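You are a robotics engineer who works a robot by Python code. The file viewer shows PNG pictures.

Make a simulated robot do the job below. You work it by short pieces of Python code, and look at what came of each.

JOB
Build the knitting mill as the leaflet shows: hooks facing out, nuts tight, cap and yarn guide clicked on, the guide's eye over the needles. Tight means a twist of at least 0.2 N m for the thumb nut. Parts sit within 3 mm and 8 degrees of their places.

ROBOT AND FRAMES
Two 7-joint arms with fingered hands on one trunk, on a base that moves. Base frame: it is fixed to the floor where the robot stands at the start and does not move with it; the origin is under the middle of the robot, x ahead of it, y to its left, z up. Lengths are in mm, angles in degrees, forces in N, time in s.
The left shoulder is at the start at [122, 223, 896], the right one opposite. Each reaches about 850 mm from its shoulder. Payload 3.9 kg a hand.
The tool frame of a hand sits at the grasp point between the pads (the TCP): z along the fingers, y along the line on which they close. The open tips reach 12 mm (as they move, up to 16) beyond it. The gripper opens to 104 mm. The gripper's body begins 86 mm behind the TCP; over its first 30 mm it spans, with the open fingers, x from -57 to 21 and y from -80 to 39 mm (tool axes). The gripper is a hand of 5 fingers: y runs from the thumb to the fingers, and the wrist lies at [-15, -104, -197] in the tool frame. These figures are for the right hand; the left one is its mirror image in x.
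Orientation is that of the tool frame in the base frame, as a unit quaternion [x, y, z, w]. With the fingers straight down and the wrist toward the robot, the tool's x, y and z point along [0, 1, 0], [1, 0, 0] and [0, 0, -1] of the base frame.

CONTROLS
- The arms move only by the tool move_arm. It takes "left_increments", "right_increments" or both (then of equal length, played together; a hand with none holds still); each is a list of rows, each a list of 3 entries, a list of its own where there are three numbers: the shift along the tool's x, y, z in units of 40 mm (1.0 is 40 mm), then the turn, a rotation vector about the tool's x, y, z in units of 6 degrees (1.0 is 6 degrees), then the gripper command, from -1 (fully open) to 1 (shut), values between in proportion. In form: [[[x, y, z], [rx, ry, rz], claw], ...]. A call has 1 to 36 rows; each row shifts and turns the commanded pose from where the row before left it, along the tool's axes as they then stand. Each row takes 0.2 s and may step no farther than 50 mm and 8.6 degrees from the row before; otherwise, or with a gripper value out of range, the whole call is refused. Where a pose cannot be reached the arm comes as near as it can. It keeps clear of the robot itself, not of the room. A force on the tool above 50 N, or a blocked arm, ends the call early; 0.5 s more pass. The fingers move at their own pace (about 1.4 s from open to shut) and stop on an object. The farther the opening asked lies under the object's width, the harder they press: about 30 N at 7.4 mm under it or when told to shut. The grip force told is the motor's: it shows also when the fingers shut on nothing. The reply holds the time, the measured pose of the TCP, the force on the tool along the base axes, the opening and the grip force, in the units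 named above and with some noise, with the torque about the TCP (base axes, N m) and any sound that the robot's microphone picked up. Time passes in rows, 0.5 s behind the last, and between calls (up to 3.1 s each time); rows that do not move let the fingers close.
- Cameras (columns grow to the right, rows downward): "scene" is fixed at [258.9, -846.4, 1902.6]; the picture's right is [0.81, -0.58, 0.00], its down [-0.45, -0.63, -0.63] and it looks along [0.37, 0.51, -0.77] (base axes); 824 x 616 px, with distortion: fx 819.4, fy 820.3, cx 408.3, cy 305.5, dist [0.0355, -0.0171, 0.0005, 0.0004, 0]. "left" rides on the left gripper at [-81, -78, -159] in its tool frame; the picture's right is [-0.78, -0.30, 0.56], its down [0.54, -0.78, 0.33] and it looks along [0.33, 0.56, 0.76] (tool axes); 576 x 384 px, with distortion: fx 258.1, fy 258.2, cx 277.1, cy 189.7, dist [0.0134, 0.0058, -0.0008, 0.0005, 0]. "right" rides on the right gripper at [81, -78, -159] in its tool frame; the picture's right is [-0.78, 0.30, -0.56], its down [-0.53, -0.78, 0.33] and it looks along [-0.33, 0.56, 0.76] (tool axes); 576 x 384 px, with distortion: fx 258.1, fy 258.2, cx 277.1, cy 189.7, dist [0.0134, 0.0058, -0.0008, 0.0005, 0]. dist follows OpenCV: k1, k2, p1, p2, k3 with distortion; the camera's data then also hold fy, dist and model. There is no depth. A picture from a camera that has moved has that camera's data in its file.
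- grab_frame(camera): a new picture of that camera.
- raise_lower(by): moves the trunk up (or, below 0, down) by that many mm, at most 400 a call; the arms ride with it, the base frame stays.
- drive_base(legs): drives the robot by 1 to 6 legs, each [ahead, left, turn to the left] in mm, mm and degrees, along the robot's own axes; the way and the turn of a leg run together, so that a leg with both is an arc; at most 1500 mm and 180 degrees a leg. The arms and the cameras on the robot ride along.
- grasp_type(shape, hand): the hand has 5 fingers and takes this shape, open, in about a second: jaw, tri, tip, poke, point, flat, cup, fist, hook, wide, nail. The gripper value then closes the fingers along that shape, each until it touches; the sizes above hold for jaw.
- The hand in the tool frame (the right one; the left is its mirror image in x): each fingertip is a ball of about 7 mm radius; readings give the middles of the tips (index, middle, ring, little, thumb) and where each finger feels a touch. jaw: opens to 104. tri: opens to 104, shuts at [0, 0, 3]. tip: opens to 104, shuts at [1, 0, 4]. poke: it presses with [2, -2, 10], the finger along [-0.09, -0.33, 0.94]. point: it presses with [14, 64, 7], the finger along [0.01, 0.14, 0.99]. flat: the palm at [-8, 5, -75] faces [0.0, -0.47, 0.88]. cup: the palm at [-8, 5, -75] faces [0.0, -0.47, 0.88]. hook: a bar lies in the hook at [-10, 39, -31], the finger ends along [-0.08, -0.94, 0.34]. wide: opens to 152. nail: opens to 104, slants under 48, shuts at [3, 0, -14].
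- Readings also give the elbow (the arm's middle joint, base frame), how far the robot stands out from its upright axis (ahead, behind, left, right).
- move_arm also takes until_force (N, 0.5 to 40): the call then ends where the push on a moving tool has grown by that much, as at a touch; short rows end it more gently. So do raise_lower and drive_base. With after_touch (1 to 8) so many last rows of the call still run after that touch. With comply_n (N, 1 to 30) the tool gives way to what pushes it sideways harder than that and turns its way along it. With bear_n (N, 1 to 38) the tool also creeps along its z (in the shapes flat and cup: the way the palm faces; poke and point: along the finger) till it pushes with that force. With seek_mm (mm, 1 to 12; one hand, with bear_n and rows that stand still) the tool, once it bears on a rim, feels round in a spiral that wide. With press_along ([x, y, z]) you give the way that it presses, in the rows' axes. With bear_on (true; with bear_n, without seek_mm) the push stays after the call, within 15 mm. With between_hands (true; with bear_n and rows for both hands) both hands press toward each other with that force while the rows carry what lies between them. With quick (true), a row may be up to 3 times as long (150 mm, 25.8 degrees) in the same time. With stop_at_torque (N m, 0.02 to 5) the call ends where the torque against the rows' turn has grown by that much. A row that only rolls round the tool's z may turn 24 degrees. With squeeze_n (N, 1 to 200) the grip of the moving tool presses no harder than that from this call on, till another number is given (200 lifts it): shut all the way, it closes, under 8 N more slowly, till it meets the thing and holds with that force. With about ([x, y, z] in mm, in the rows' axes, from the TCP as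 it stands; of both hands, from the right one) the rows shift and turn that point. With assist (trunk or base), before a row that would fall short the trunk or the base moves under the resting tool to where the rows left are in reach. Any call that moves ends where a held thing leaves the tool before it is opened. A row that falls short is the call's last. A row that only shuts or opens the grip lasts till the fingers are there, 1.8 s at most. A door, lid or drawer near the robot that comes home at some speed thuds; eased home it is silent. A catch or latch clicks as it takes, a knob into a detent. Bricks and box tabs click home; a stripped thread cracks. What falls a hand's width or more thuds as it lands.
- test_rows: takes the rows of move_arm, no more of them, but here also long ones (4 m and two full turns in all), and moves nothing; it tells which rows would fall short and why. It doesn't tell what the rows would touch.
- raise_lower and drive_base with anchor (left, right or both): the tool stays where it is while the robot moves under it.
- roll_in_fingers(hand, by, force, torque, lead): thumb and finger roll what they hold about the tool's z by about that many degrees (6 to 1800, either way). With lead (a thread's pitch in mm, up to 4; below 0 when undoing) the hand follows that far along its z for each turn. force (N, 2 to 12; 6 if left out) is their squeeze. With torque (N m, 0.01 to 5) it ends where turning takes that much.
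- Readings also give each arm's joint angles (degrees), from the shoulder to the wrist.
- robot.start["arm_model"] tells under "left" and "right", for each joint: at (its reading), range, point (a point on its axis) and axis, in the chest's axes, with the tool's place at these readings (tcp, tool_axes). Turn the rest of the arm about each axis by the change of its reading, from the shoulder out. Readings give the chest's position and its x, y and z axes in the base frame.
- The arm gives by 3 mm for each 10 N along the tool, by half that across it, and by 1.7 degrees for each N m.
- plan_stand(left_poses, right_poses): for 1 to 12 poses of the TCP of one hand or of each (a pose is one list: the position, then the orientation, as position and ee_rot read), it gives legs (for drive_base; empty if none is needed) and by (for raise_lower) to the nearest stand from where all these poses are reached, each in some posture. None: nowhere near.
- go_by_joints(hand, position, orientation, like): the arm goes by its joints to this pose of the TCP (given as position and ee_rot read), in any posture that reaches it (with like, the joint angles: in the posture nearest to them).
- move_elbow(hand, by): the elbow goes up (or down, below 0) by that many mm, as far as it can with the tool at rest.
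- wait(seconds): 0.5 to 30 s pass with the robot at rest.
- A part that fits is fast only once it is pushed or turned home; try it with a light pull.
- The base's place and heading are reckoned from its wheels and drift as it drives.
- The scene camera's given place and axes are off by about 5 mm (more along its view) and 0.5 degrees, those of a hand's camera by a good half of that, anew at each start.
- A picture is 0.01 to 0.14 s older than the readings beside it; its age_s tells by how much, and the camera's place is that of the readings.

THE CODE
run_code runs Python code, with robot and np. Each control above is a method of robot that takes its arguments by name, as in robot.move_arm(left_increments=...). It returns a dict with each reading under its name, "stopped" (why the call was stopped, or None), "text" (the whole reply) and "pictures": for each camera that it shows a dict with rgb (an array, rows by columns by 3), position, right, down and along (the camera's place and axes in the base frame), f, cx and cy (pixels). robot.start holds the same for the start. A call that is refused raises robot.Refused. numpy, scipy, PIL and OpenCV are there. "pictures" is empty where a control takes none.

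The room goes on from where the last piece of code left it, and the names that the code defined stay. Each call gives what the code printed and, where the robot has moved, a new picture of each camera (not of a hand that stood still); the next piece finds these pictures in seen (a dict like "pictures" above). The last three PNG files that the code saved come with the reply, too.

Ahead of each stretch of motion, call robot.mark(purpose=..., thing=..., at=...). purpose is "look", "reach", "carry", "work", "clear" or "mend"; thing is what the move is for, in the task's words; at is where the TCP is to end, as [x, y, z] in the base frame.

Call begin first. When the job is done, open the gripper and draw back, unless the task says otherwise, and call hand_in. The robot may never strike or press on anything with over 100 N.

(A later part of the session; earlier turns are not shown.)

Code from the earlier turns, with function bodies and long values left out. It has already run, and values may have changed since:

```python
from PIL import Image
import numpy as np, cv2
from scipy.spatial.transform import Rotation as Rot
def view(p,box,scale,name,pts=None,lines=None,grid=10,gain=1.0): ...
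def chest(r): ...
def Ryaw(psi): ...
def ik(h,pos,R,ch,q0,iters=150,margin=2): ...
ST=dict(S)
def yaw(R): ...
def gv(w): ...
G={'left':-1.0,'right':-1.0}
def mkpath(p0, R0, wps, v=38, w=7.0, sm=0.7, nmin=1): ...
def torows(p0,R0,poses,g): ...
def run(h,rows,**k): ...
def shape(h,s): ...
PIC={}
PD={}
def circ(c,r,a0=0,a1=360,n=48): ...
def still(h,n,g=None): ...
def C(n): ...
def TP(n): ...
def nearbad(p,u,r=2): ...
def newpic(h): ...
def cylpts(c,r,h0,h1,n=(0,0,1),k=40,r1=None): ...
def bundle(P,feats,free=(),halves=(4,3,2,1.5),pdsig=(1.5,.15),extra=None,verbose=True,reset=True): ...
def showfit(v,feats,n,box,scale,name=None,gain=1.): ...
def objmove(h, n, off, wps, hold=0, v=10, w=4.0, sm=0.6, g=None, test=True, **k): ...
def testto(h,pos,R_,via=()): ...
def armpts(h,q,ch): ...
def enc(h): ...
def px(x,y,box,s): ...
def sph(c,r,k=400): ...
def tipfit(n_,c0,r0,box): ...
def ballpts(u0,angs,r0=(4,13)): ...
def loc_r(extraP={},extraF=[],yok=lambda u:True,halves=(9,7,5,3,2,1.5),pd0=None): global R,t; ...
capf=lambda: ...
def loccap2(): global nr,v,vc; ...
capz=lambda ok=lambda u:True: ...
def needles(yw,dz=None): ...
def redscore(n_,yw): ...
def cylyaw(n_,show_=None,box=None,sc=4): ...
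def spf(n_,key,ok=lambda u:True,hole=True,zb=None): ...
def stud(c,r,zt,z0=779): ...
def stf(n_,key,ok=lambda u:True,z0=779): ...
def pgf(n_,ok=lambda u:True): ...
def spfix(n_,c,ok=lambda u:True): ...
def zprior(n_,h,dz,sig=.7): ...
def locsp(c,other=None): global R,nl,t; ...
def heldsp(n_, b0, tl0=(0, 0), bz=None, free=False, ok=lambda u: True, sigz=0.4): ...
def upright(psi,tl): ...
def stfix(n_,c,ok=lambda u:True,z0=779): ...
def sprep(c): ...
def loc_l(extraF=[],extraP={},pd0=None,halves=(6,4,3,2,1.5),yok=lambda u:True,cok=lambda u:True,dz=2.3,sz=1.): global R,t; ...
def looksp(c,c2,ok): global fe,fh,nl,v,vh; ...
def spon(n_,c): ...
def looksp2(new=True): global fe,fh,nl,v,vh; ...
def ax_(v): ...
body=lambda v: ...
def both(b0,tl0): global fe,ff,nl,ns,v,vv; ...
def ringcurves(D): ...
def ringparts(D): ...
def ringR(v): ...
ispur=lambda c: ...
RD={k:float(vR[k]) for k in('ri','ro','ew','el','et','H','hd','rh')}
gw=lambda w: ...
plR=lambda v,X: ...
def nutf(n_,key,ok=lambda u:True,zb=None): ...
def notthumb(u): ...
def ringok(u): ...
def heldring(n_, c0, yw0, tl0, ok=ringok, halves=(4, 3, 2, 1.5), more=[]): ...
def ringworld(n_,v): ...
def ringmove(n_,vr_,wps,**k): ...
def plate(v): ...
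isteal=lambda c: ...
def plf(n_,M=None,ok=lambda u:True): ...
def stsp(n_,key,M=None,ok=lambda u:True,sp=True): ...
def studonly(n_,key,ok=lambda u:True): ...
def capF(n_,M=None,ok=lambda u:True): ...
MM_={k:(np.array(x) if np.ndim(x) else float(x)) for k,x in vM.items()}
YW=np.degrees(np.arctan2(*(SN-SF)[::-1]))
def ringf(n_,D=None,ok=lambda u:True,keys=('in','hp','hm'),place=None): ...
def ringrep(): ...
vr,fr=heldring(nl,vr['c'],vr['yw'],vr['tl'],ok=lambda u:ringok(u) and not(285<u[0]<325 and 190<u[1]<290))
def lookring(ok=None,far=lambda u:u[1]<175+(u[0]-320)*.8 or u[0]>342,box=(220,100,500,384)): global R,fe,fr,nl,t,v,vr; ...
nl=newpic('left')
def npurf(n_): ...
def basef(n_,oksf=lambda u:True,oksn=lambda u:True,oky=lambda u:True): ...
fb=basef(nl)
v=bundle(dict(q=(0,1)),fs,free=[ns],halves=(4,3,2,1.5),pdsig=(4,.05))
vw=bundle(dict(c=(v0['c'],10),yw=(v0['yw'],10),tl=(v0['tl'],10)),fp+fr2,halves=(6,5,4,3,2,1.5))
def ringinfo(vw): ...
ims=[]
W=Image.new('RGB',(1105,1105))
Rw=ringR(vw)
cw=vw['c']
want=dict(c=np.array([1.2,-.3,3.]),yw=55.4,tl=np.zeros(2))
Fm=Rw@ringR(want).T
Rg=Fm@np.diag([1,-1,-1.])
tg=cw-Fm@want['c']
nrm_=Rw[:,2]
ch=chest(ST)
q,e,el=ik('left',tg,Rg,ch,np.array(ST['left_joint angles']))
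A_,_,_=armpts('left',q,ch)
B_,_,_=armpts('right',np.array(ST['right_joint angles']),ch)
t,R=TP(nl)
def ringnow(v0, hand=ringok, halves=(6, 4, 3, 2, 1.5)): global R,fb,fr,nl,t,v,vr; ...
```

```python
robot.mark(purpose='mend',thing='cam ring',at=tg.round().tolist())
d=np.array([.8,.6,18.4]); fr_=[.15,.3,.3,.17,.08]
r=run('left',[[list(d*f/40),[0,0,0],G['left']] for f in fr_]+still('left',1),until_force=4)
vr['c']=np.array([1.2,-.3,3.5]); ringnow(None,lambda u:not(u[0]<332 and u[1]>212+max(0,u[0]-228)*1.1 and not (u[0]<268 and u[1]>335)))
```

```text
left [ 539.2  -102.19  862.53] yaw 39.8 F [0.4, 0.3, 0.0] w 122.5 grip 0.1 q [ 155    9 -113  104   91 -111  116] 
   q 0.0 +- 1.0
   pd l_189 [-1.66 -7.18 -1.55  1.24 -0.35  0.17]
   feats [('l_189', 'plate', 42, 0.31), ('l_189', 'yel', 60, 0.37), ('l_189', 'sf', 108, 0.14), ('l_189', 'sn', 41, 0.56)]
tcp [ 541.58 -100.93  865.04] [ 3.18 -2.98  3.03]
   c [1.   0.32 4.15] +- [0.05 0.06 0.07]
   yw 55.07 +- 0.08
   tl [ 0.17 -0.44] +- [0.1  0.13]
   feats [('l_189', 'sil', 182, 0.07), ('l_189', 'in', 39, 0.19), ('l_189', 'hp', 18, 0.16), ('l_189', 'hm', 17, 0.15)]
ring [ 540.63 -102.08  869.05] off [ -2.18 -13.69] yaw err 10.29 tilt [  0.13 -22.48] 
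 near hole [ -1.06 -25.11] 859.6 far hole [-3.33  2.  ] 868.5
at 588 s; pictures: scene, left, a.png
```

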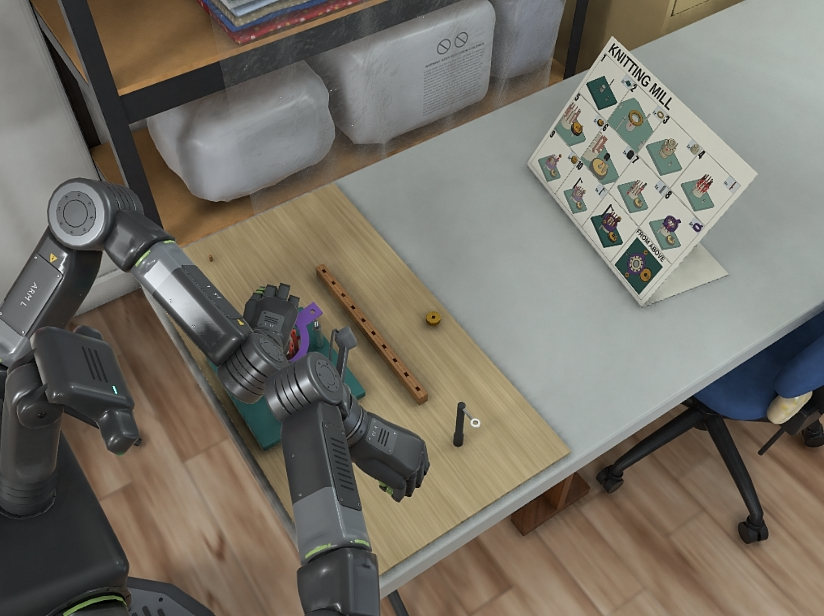

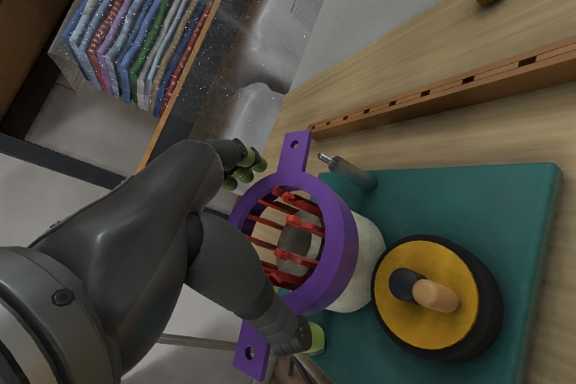

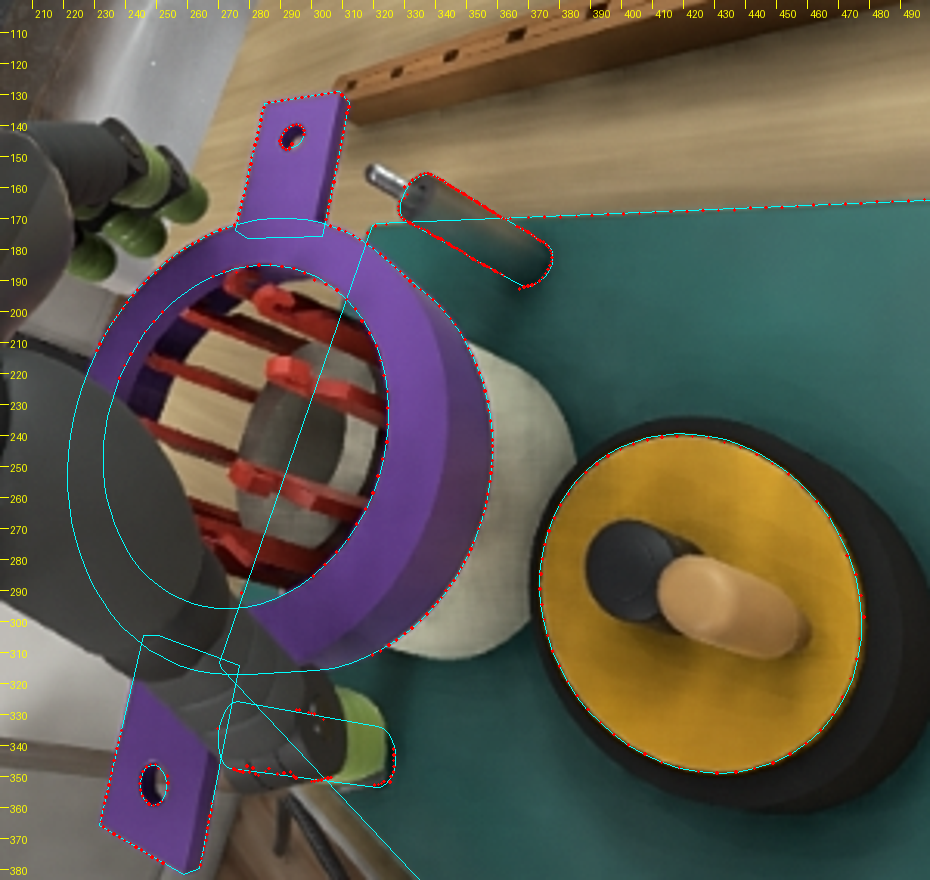

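```python
r=run('left',still('left',1,gw(101))+still('left',3,gw(101)),squeeze_n=7)
print(ST['left_fingertips'])
hand2=lambda u:not(u[0]<326 and u[1]>212+max(0,u[0]-228)*1.05 and not (u[0]<268 and u[1]>330)) and not(225<u[0]<272 and u[1]<200)
ringnow(None,hand2)
t_,R_=TP(nl); L=[]
for y in(-70,-60,-50,-40): L.append(np.array([t_+R_@[-8,y,z] for z in np.linspace(-45,15,7)]))
for z in(-40,-30,-20,-10,0,10): L.append(np.array([t_+R_@[-8,y,z] for y in np.linspace(-70,-40,4)]))
view(C(nl),(245,265,345,365),5.5,'b.png',lines=L,gain=1.6)
```

```text
left [ 537.86 -102.71  863.43] yaw 39.9 F [-0.3, -1.3, 2.2] w 104.6 grip 7.2 q [ 155    9 -113  104   91 -111  116] 
  >> left_mean force: [-0.18, -0.71, 1.56] | left_touch: [[-5.8, 51.9, -4.9], [10.7, 52.6, 4.3], -, -, [-0.3, -52.2, -5.3]] | right_mean force: [0.15, 0.12, -0.05]
[[-6.4, 60.3, 1.9], [11.1, 58.9, 4.1], [27.3, 54.2, -0.8], [42.7, 54.2, -17.2], [0.5, -59.7, 0.8]]
   q 0.0 +- 1.0
   pd l_190 [-0.3  -6.84 -0.34  0.87 -0.17  0.24]
   feats [('l_190', 'plate', 42, 0.11), ('l_190', 'yel', 60, 0.51), ('l_190', 'sf', 104, 0.22), ('l_190', 'sn', 59, 0.39)]
tcp [ 541.63 -100.57  864.98] [ 3.85 -2.6   2.37]
   c [ 1.32 -0.1   3.52] +- [0.05 0.06 0.07]
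   yw 54.77 +- 0.08
   tl [-0.15 -0.42] +- [0.12 0.14]
   feats [('l_190', 'sil', 161, 0.08), ('l_190', 'in', 35, 0.17), ('l_190', 'hp', 18, 0.17), ('l_190', 'hm', 16, 0.08)]
ring [ 540.75 -100.99  868.61] off [ -2.06 -12.6 ] yaw err 9.77 tilt [ -0.46 -22.7 ] 
 near hole [ -0.94 -23.31] 858.6 far hole [-3.1   2.44] 868.6
at 590 s; pictures: scene, left, a.png, b.png
```

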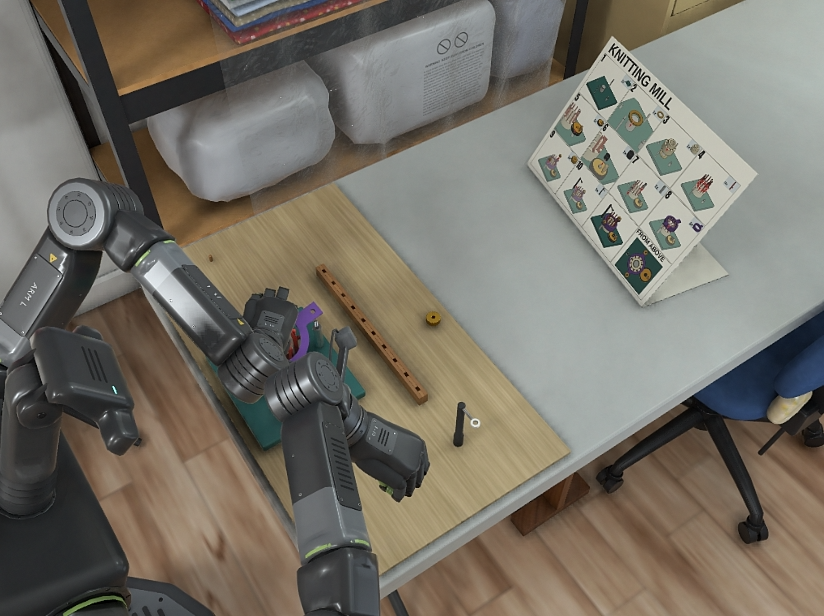

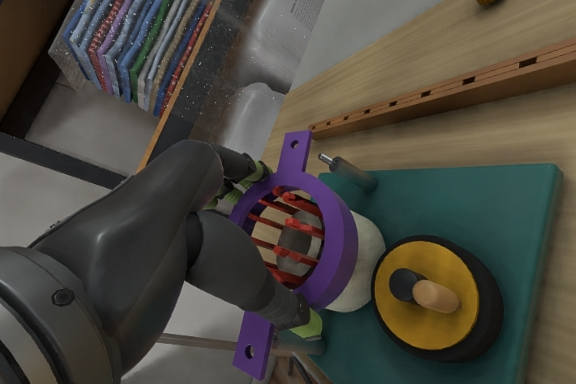

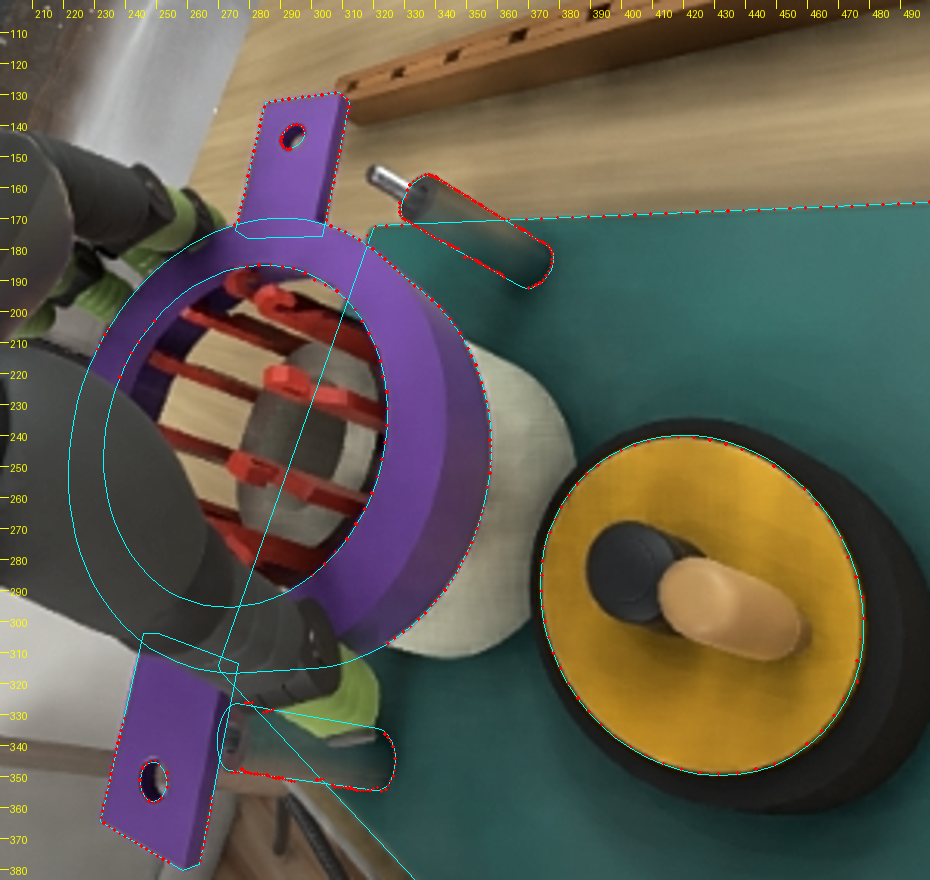

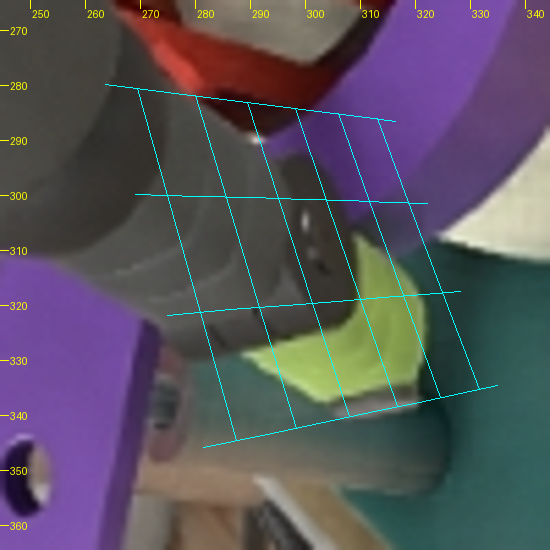

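```python
cw,Rw=ringworld(nl,vr); cb=cw-27.7*Rw[:,2]; n_=Rw[:,2]; tl0=np.degrees([-np.arcsin(n_[1]),np.arcsin(n_[0])]); CC=np.array([542.7,-88.0]); print(cb,tl0)
Rz=Rot.from_rotvec(np.radians([tl0[0],tl0[1],0])).as_matrix().T@Rw; yw0=np.degrees(np.arctan2(Rz[1,0],Rz[0,0]))%360
wps=[]
for s,dz in((0,4),(.3,10),(.6,15),(1,17)):
    P_=dict(yw=yw0+(YW-yw0)*s,tl=tl0*(1-s)); b=np.r_[cb[:2]+(CC-cb[:2])*min(1,s*1.5),cb[2]+dz]; wps.append((b+27.7*ringR(P_)[:,2],P_['yw'],P_['tl']))
robot.mark(purpose='mend',thing='cam ring',at=[540,-92,882])
r=ringmove(nl,vr,wps,v=5,w=3.5,sm=.4,until_force=5)
print(ST['left_fingertips'])
ringnow(None,hand2)
```

```text
[540.97 -90.02 843.18] [23.34 -0.46]
left [538.88 -95.12 880.72] yaw 35.2 F [-0.3, -0.4, 0.2] w 102.0 grip 0.0 q [ 156   22 -108  109   91 -103  111] stopped in row 8 (left hand): the held thing left the tool; the commanded pose is now the measured one
[[-6.2, 55.8, 4.4], [11.1, 57.4, 3.5], [26.7, 58.1, -0.5], [42.1, 55.2, -19.4], [-0.6, -58.5, 2.0]]
   q 0.0 +- 1.0
   pd l_191 [-3.3  -5.41  1.17  0.67 -1.12  0.25]
   feats [('l_191', 'plate', 45, 0.09), ('l_191', 'yel', 60, 0.48), ('l_191', 'sf', 79, 0.34), ('l_191', 'sn', 53, 0.59)]
tcp [542.24 -91.97 881.  ] [ 3.01 -0.81  0.99]
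   c [-2.1   4.94  9.87] +- [0.09 0.13 0.18]
   yw 53.72 +- 0.24
   tl [-0.67  4.15] +- [0.26 0.24]
   feats [('l_191', 'sil', 57, 0.42), ('l_191', 'in', 18, 0.66), ('l_191', 'hp', 14, 0.37), ('l_191', 'hm', 11, 0.47)]
ring [539.41 -97.93 890.1 ] off [-3.41 -9.54] yaw err 1.77 tilt [-3.6  -5.12] 
 near hole [ -2.69 -11.41] 879.9 far hole [-3.44 -6.69] 889.4
at 592 s; pictures: scene, left, a.png
```

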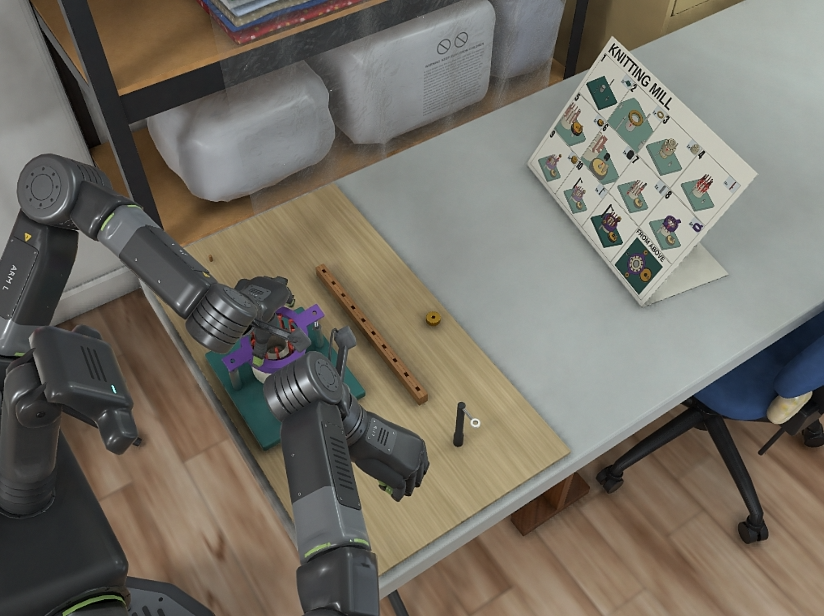

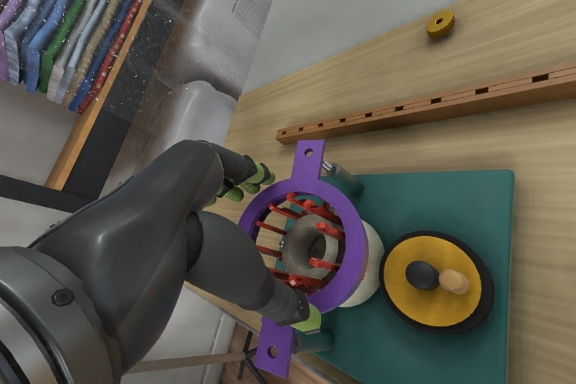

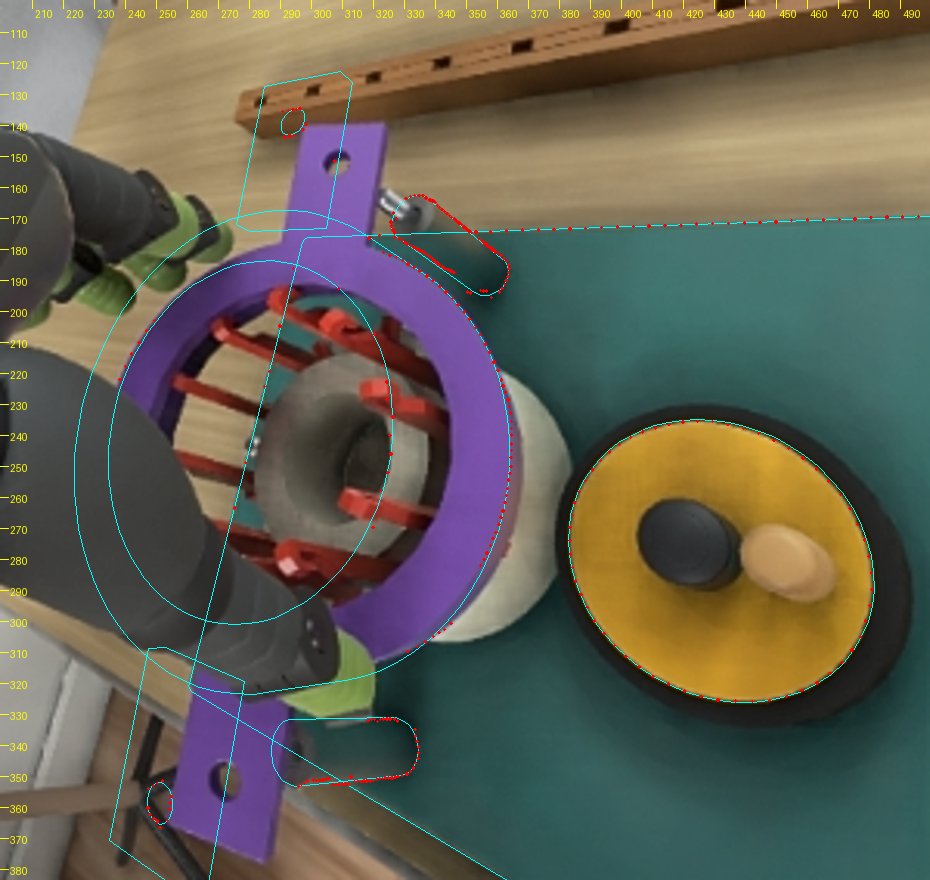

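```python
hand3=lambda u:not(u[0]<326 and u[1]>212+max(0,u[0]-235)*1.15 and not (u[0]<290 and u[1]>332))
obs=[(nl,px(338,162,(200,100),3.1),-1),(nl,px(226,781,(200,100),3.1),1)]
fp=[dict(n=k,kind='p',f=(lambda v,s=s:v['c']+ringR(v)@[s*RD['hd'],0,0]),uv=uv,sig=.7) for k,uv,s in obs]
v0=bundle(dict(c=(vw['c'],1.5),yw=(184,10),tl=([22.5,0],[.5,3])),fp,halves=(2,2,2))
fr2=ringf(nl,RD,hand3)
vw=bundle(dict(c=(v0['c'],5),yw=(v0['yw'],5),tl=(v0['tl'],5)),fr2,halves=(6,5,4,3,2,1.5)); ringinfo(vw)
showfit(vw,fr2,nl,(200,100,420,384),3.3,'a.png',gain=1.3)
Rw=ringR(vw); cw=vw['c']
# tool for the far ear: left hand, +x tool points outward along the far ear, z into the ring's top
def eartool(cw,Rw,xe=72.):
    X=-Rw[:,0]; Z=-Rw[:,2]; Rt=np.c_[X,np.cross(Z,X),Z]; p=cw+X*xe; return p-Rt@np.array([0,.8,2.]),Rt
tg,Rg=eartool(cw,Rw); print(tg,yaw(Rg),Rg[:,2])
print(testto('left',tg,Rg,via=[(np.array([570,-90,925.]),Ryaw(-10)),(np.array([610,-95,915.]),Ryaw(-60)),(tg-30*Rg[:,2],Rg)]))
ch=chest(ST); q=np.array(ST['left_joint angles'])
for p_,R_ in mkpath(*enc('left'),[(np.array([570,-90,925.]),Ryaw(-10)),(np.array([610,-95,915.]),Ryaw(-60)),(tg-30*Rg[:,2],Rg),(tg,Rg)],w=20):
    q,e,el=ik('left',p_,R_,ch,q); A_,_,_=armpts('left',q,ch); print(q.round(),round(e,4),sorted((round(np.linalg.norm(a-b)-ra-rb),na,nb) for a,ra,na in A_ for b,rb,nb in B_)[0])
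```

```text
c [542.21 -95.12 867.84] +- [1.06 0.75 0.85]
   yw 182.08 +- 1.16
   tl [22.5  -0.18] +- [0.5  2.18]
   feats [('l_191', 'p', 2, 0.23), ('l_191', 'p', 2, 0.22)]
   c [542.38 -94.68 868.13] +- [0.07 0.06 0.07]
   yw 182.6 +- 0.09
   tl [19.21  0.47] +- [0.17 0.15]
   feats [('l_191', 'sil', 151, 0.09), ('l_191', 'in', 45, 0.14), ('l_191', 'hp', 20, 0.25), ('l_191', 'hm', 18, 0.25)]
top [542.38 -94.68 868.13] off [-0.44 -6.29] normal [ 0.01 -0.33  0.94] ear dir 4.590621570202188 
 near hole [ -0.18 -10.57] 862.5 far hole [-0.78  1.58] 863.5
 lip under 90 [ 544.09 -130.6   849.78] skirt bottom [ 544.35 -132.73  825.52]
 lip under 270 [540.57 -55.14 876.1 ] skirt bottom [539.95 -38.4  858.43]
[614.29 -91.4  870.78] -87.32710703327712 [-0.01  0.33 -0.94]
every row is in reach
[ 156.   25. -107.  110.   89.  -99.  103.] 0.0 (46, 'cam', 'cam')
[ 155.   32. -103.  110.   87.  -91.   86.] 0.0 (67, 'cam', 'cam')
[152.  39. -99. 108.  90. -80.  63.] 0.0 (97, 'cam', 'wrist')
[147.  43. -95. 102.  97. -73.  37.] 0.0001 (132, 'cam', 'wrist')
[141.  42. -91.  93. 106. -71.  10.] 0.0001 (167, 'cam', 'cam')
[137.  37. -88.  82. 114. -77. -14.] 0.0001 (171, 'hand', 'cam')
[136.  29. -88.  72. 117. -87. -31.] 0.001 (159, 'hand', 'cam')
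[135.  27. -90.  70. 117. -91. -38.] 0.0 (160, 'hand', 'cam')
[134.  27. -90.  71. 116. -91. -39.] 0.0008 (166, 'hand', 'cam')
at 592 s; pictures: scene, a.png
```

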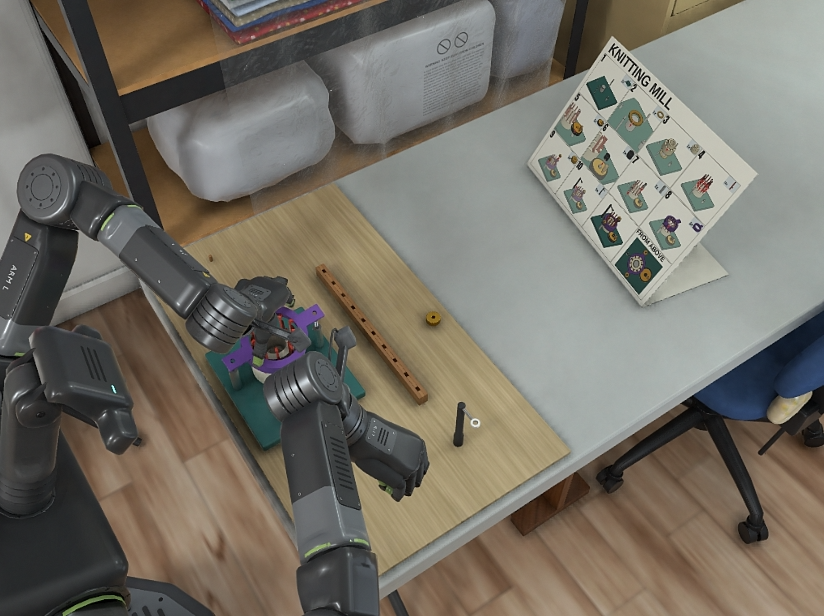

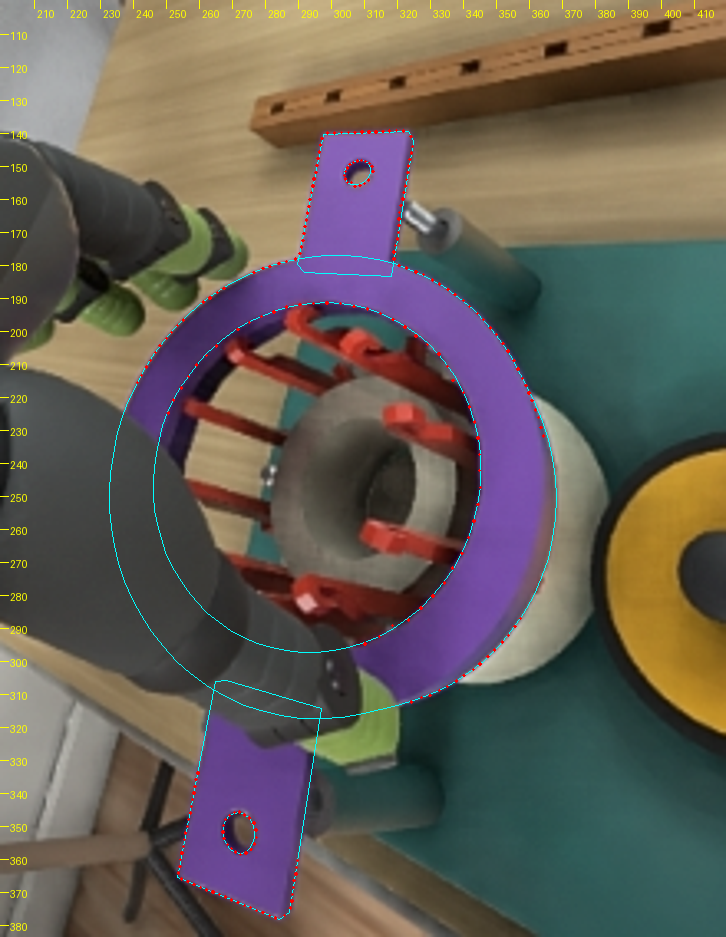

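```python
robot.mark(purpose='mend',thing='cam ring',at=(tg-26*Rg[:,2]).round().tolist())
t,R=TP(nl)
r=run('left',still('left',1,gw(118)))
t0,R0=enc('left'); dd=np.array([4.6,-.7,2.2])
ps=mkpath(t0,R0,[(t0+[0,0,26],R0,10),(np.array([575,-92,922.])-dd,Ryaw(-15)),(np.array([608,-98,912.])-dd,Ryaw(-65)@Rot.from_euler('x',-8,degrees=True).as_matrix()),(tg-26*Rg[:,2]-dd,Rg)],v=25,w=7)
rows=torows(t0,R0,ps,[gw(118)]*5+[gw(80)]*(len(ps)-5)); print(len(rows),ps[-6][1][:,2]); print(robot.test_rows(left_increments=rows)['text'][:100])
r=run('left',rows)
shape('left','tri')
nl=newpic('left'); PD[nl]=PD['l_176'].copy()
view(C(nl),(200,80,576,384),2.7,'a.png',lines=[vw['c']+X@ringR(vw).T for X in ringcurves(RD).values()],grid=20,gain=1.2)
```

```text
left [539.8  -95.21 879.67] yaw 35.1 F [0.1, -0.9, 0.2] w 114.2 grip 0.1 q [ 156   22 -108  109   91 -103  111] 
  >> left_mean force: [0.0, 0.01, -0.13] | right_mean force: [0.07, 0.01, -0.18]
24 [ 0.03 -0.04 -1.  ]
every row is in reach
left fingertips at the last pose, as now bent (base frame): [[607.0, -160.0, 8
left [ 610.31 -100.75  892.2 ] yaw -87.5 F [0.0, 0.0, -0.3] w 81.2 grip 0.2 q [135  26 -87  70 116 -94 -38] 
[[-9.2, 57.3, 3.1], [9.0, 57.9, 3.2], [25.0, -6.8, -51.4], [37.2, -9.0, -55.5], [-0.2, -59.0, 1.1]]
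at 600 s; pictures: scene, left, a.png
```

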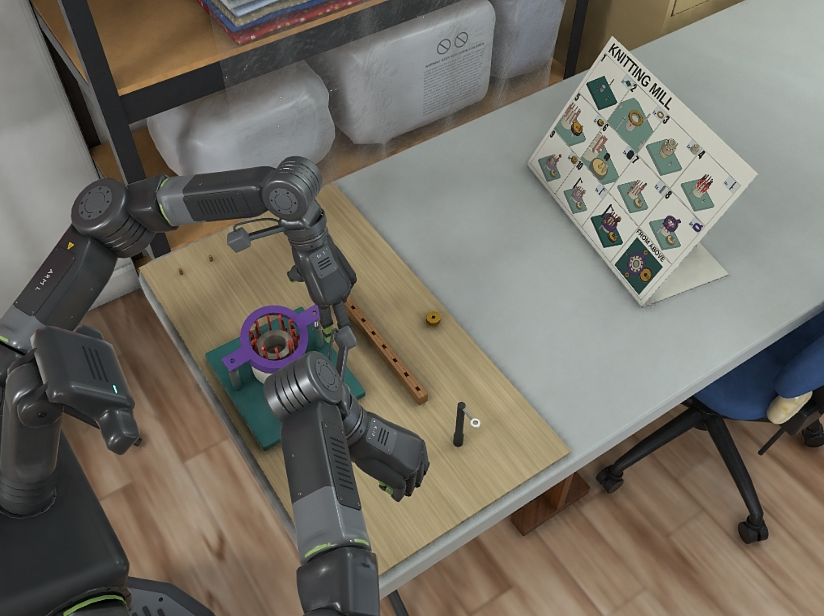

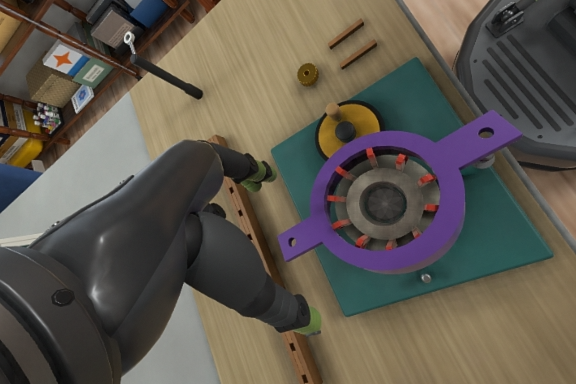

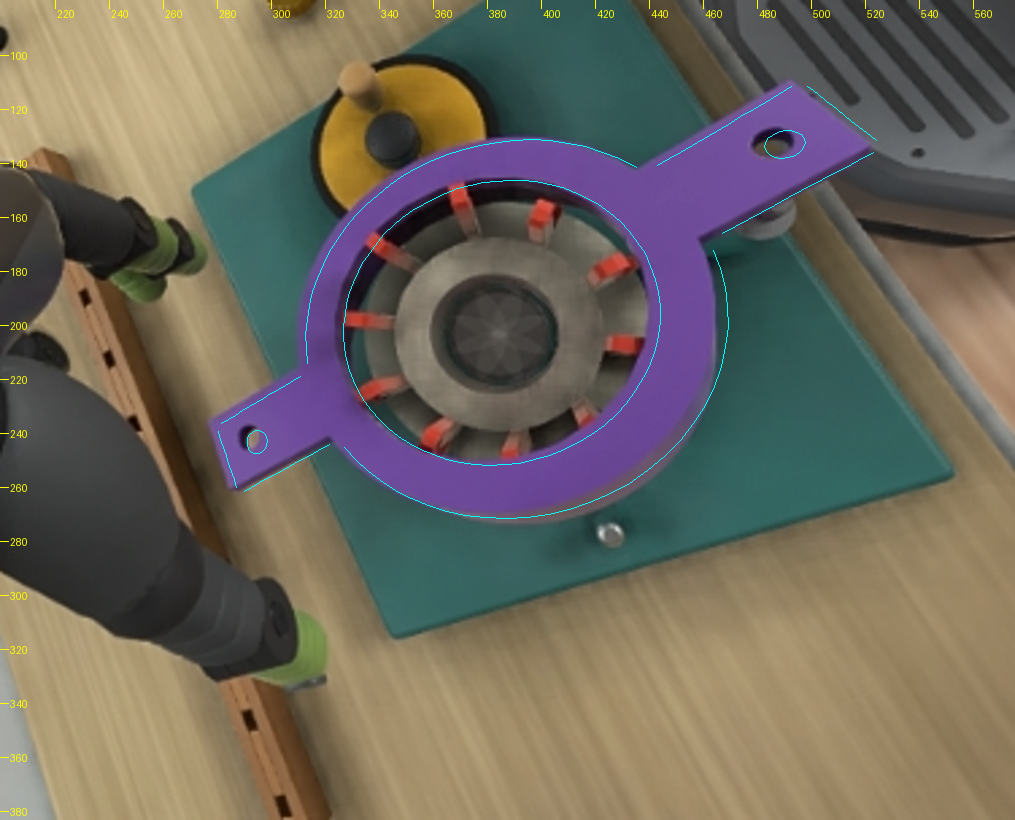

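```python
def basef(n_,oksf=lambda u:True,oksn=lambda u:True,oky=lambda u:True):
    npur=npurf(n_)
    spf_=lambda key,ok_:[dict(n=n_,kind='s',t=key,f=lambda v:[cylpts(np.r_[MM_[key],0],7.45,778.5,828.5,k=32)],minG=3,step=1.,half=3,sig=.8,ok=lambda u:npur(u) and ok_(u) and not nearbad(PIC[n_],u,2))]
    return plf(n_,MM_,npur)+[dict(n=n_,kind='c',t='yel',f=lambda v:circ(np.r_[MM_['w'],798.5],31.4,n=60),ok=lambda u:npur(u) and oky(u),sig=.8)]+spf_('sf',oksf)+spf_('sn',oksn)
def ringnow(v0,hand=lambda u:True,halves=(6,4,3,2,1.5),new=True,box=(230,40,576,340),keys=('in','hp','hm')):
    global nl,t,R,vr,fr,fb,v
    if new: n0=nl; nl=newpic('left'); PD[nl]=PD[n0].copy()
    npur=npurf(nl)
    fb=basef(nl,oksf=lambda u:False,oksn=lambda u:False)+[dict(n=nl,kind='c',t='cI',f=lambda v:circ(np.r_[v['cy'],838.66],18.2,n=50),ok=lambda u:npur(u) and not nearbad(PIC[nl],u),sig=.6)]+capF(nl,MM_,npur)
    v=bundle(dict(cy=(MM_['cy'],.4)),fb,free=[nl],halves=(7,5,3,2,1.5),pdsig=(6,.8),reset=False); t,R=TP(nl); print('tcp',t,t-enc('left')[0])
    if v0 is not None:
        Fm=R@np.diag([1,-1,-1.]); Rr=Fm.T@ringR(v0); n_=Rr[:,2]; tl=np.degrees([-n_[1],n_[0]]); Rz=Rot.from_rotvec(np.radians([tl[0],tl[1],0])).as_matrix().T@Rr
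        vr=dict(c=Fm.T@(v0['c']-t),yw=np.degrees(np.arctan2(Rz[1,0],Rz[0,0]))%360,tl=tl)
    vr,fr=heldring(nl,vr['c'],vr['yw'],vr['tl'],ok=hand,halves=halves); ringrep()
    cw,Rw=ringworld(nl,vr); print('ear at 72 in tool',R.T@(cw-72*Rw[:,0]-t))
    showfit({**v,**vr},fb+fr,nl,box,3,'a.png',gain=1.3)
ringnow(vw,new=False)
```

```text
cy [542.53 -88.3 ] +- [0.15 0.19]
   pd l_192 [-3.52 -0.54 -0.4   0.75 -0.23  0.19]
   feats [('l_192', 'plate', 100, 0.12), ('l_192', 'yel', 35, 0.16), ('l_192', 'sf', 0, None), ('l_192', 'sn', 0, None), ('l_192', 'cI', 50, 0.13), ('l_192', 'cap', 29, 0.19)]
tcp [613.92 -98.12 895.3 ] [ 3.29 -0.82  2.41]
   c [-71.73  -2.47 -27.68] +- [0.05 0.04 0.08]
   yw 179.18 +- 0.05
   tl [-0.32 -0.53] +- [0.12 0.1 ]
   feats [('l_192', 'sil', 227, 0.1), ('l_192', 'in', 68, 0.19), ('l_192', 'hp', 20, 0.21), ('l_192', 'hm', 19, 0.48)]
ring [542.13 -95.15 867.81] off [-0.68 -6.76] yaw err 4.38 tilt [  0.11 -19.14] 
 near hole [ -0.4  -10.73] 861.7 far hole [-0.98  0.86] 863.6
ear at 72 in tool [ 0.26  3.5  27.01]
at 602 s; pictures: a.png
```

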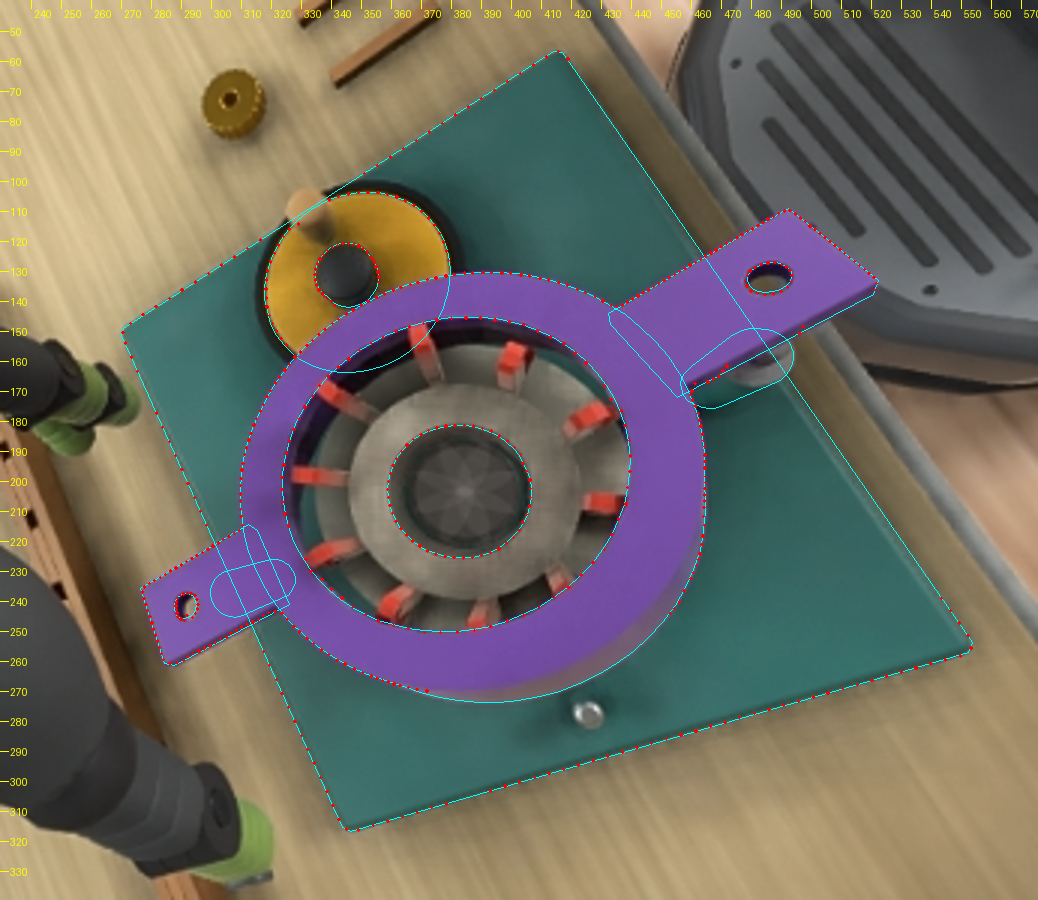

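```python
cw,Rw=ringworld(nl,vr)
def eartool(cw,Rw,xe=72.):
    X=-Rw[:,0]; Z=-Rw[:,2]; Rt=np.c_[X,np.cross(Z,X),Z]; p=cw+X*xe; return p-Rt@np.array([0,1.3,2.]),Rt
tg,Rg=eartool(cw,Rw)
robot.mark(purpose='mend',thing='cam ring',at=tg.round().tolist())
r=objmove('left',nl,[0,0,0],[(tg-16*Rg[:,2],Rg,2.5),(tg,Rg,5)],hold=1,g=gv(35),until_force=4,squeeze_n=22)
print(ST['left_fingertips'])
hand4=lambda u:u[0]>305 or 222<u[1]<250
ringnow(dict(c=cw,yw=np.degrees(np.arctan2(*(Rot.from_rotvec(np.radians([19.14,.11,0])).as_matrix().T@Rw)[:2,0][::-1])),tl=np.array([19.14,.11])),hand4)
```

```text
left [611.21 -96.87 869.38] yaw -88.2 F [-0.7, 0.6, -0.2] w 35.7 grip 0.1 q [134  28 -89  73 116 -91 -38] 
[[-8.3, 25.0, 3.5], [7.6, 23.7, 3.5], [25.1, -7.1, -54.9], [35.6, -7.7, -60.7], [0.3, -26.2, 2.7]]
   cy [542.36 -88.13] +- [0.14 0.13]
   pd l_193 [-3.88 -0.68 -1.58  0.75 -0.21  0.1 ]
   feats [('l_193', 'plate', 103, 0.15), ('l_193', 'yel', 35, 0.16), ('l_193', 'sf', 0, None), ('l_193', 'sn', 0, None), ('l_193', 'cI', 49, 0.26), ('l_193', 'cap', 27, 0.24)]
tcp [613.92 -92.16 872.51] [ 3.23 -0.81  3.12]
   c [-71.9   -0.77  -3.68] +- [0.04 0.04 0.07]
   yw 179.75 +- 0.04
   tl [-0.4   0.11] +- [0.1  0.07]
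   feats [('l_193', 'sil', 240, 0.13), ('l_193', 'in', 70, 0.23), ('l_193', 'hp', 20, 0.34), ('l_193', 'hm', 19, 0.27)]
ring [542.14 -94.88 867.78] off [-0.68 -6.49] yaw err 4.43 tilt [  0.2  -18.77] 
 near hole [ -0.4  -10.57] 861.8 far hole [-0.99  1.16] 863.4
ear at 72 in tool [0.1  1.08 3.82]
at 605 s; pictures: scene, left, a.png
```

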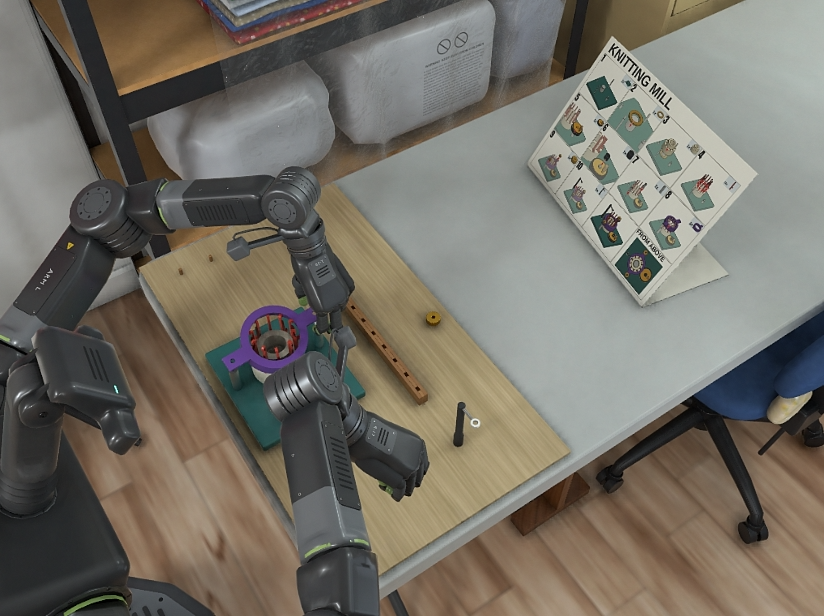

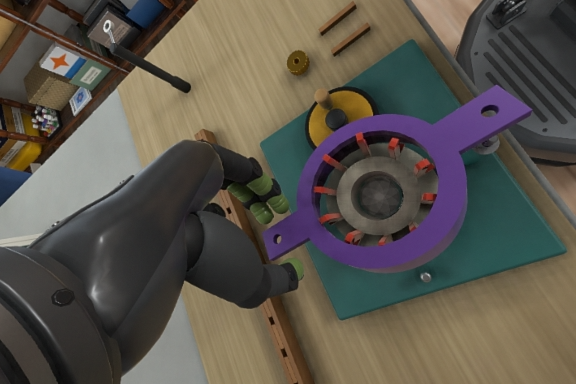

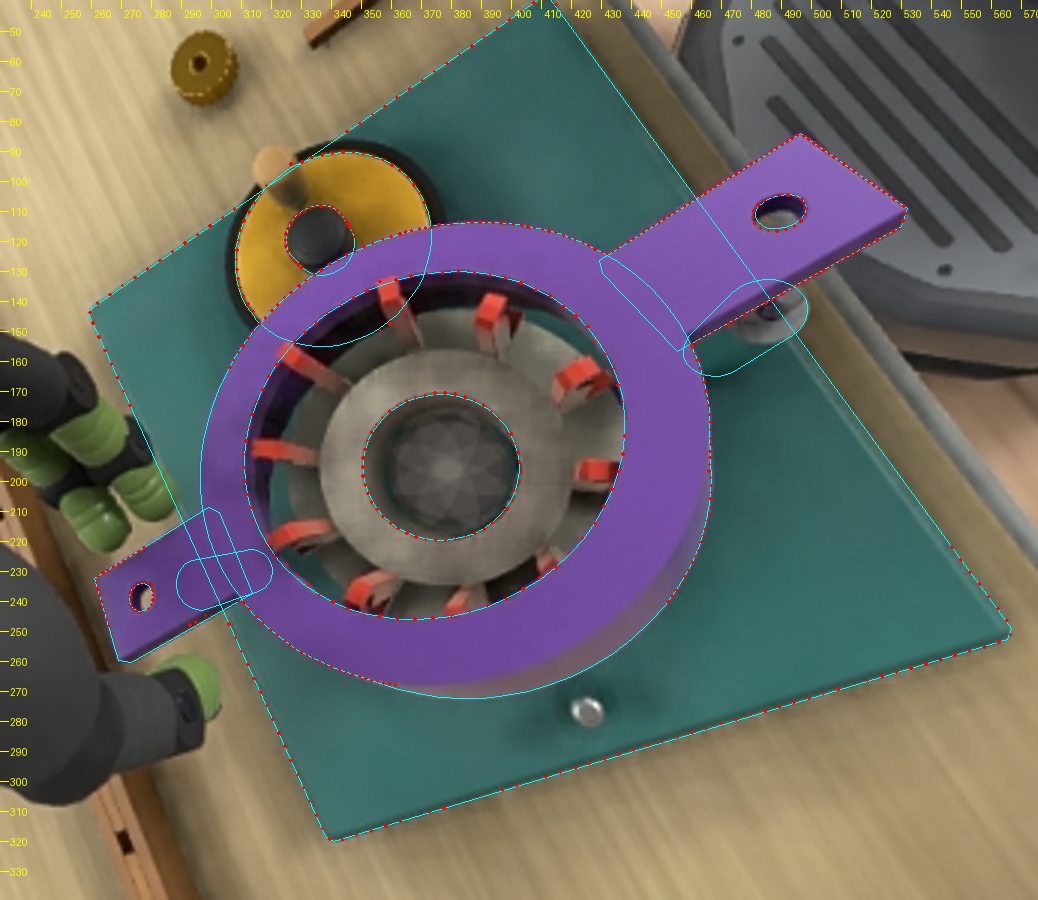

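```python
r=run('left',[[[0,0,1.2/40],[0,0,0],G['left']],[[0,0,1.1/40],[0,0,0],G['left']]]+still('left',1))
vr['c']=vr['c']+[0,0,2.2]; ringnow(None,hand4)
```

```text
left [610.76 -96.91 867.77] yaw -88.2 F [0.0, 0.5, 0.7] w 35.7 grip 0.1 q [134  28 -89  73 116 -91 -38] 
   cy [542.3  -88.19] +- [0.14 0.11]
   pd l_194 [-3.58 -0.2  -0.97  0.82 -0.14  0.1 ]
   feats [('l_194', 'plate', 102, 0.14), ('l_194', 'yel', 35, 0.21), ('l_194', 'sf', 0, None), ('l_194', 'sn', 0, None), ('l_194', 'cI', 50, 0.29), ('l_194', 'cap', 27, 0.19)]
tcp [613.98 -91.69 870.31] [ 3.36 -0.52  3.32]
   c [-72.    -0.46  -1.44] +- [0.04 0.04 0.07]
   yw 179.74 +- 0.04
   tl [-0.36  0.05] +- [0.1  0.07]
   feats [('l_194', 'sil', 242, 0.14), ('l_194', 'in', 67, 0.19), ('l_194', 'hp', 20, 0.39), ('l_194', 'hm', 19, 0.32)]
ring [542.08 -94.91 867.77] off [-0.73 -6.52] yaw err 4.42 tilt [  0.14 -18.83] 
 near hole [ -0.45 -10.58] 861.7 far hole [-1.04  1.13] 863.5
ear at 72 in tool [-0.    0.79  1.51]
at 605 s; pictures: scene, a.png
```

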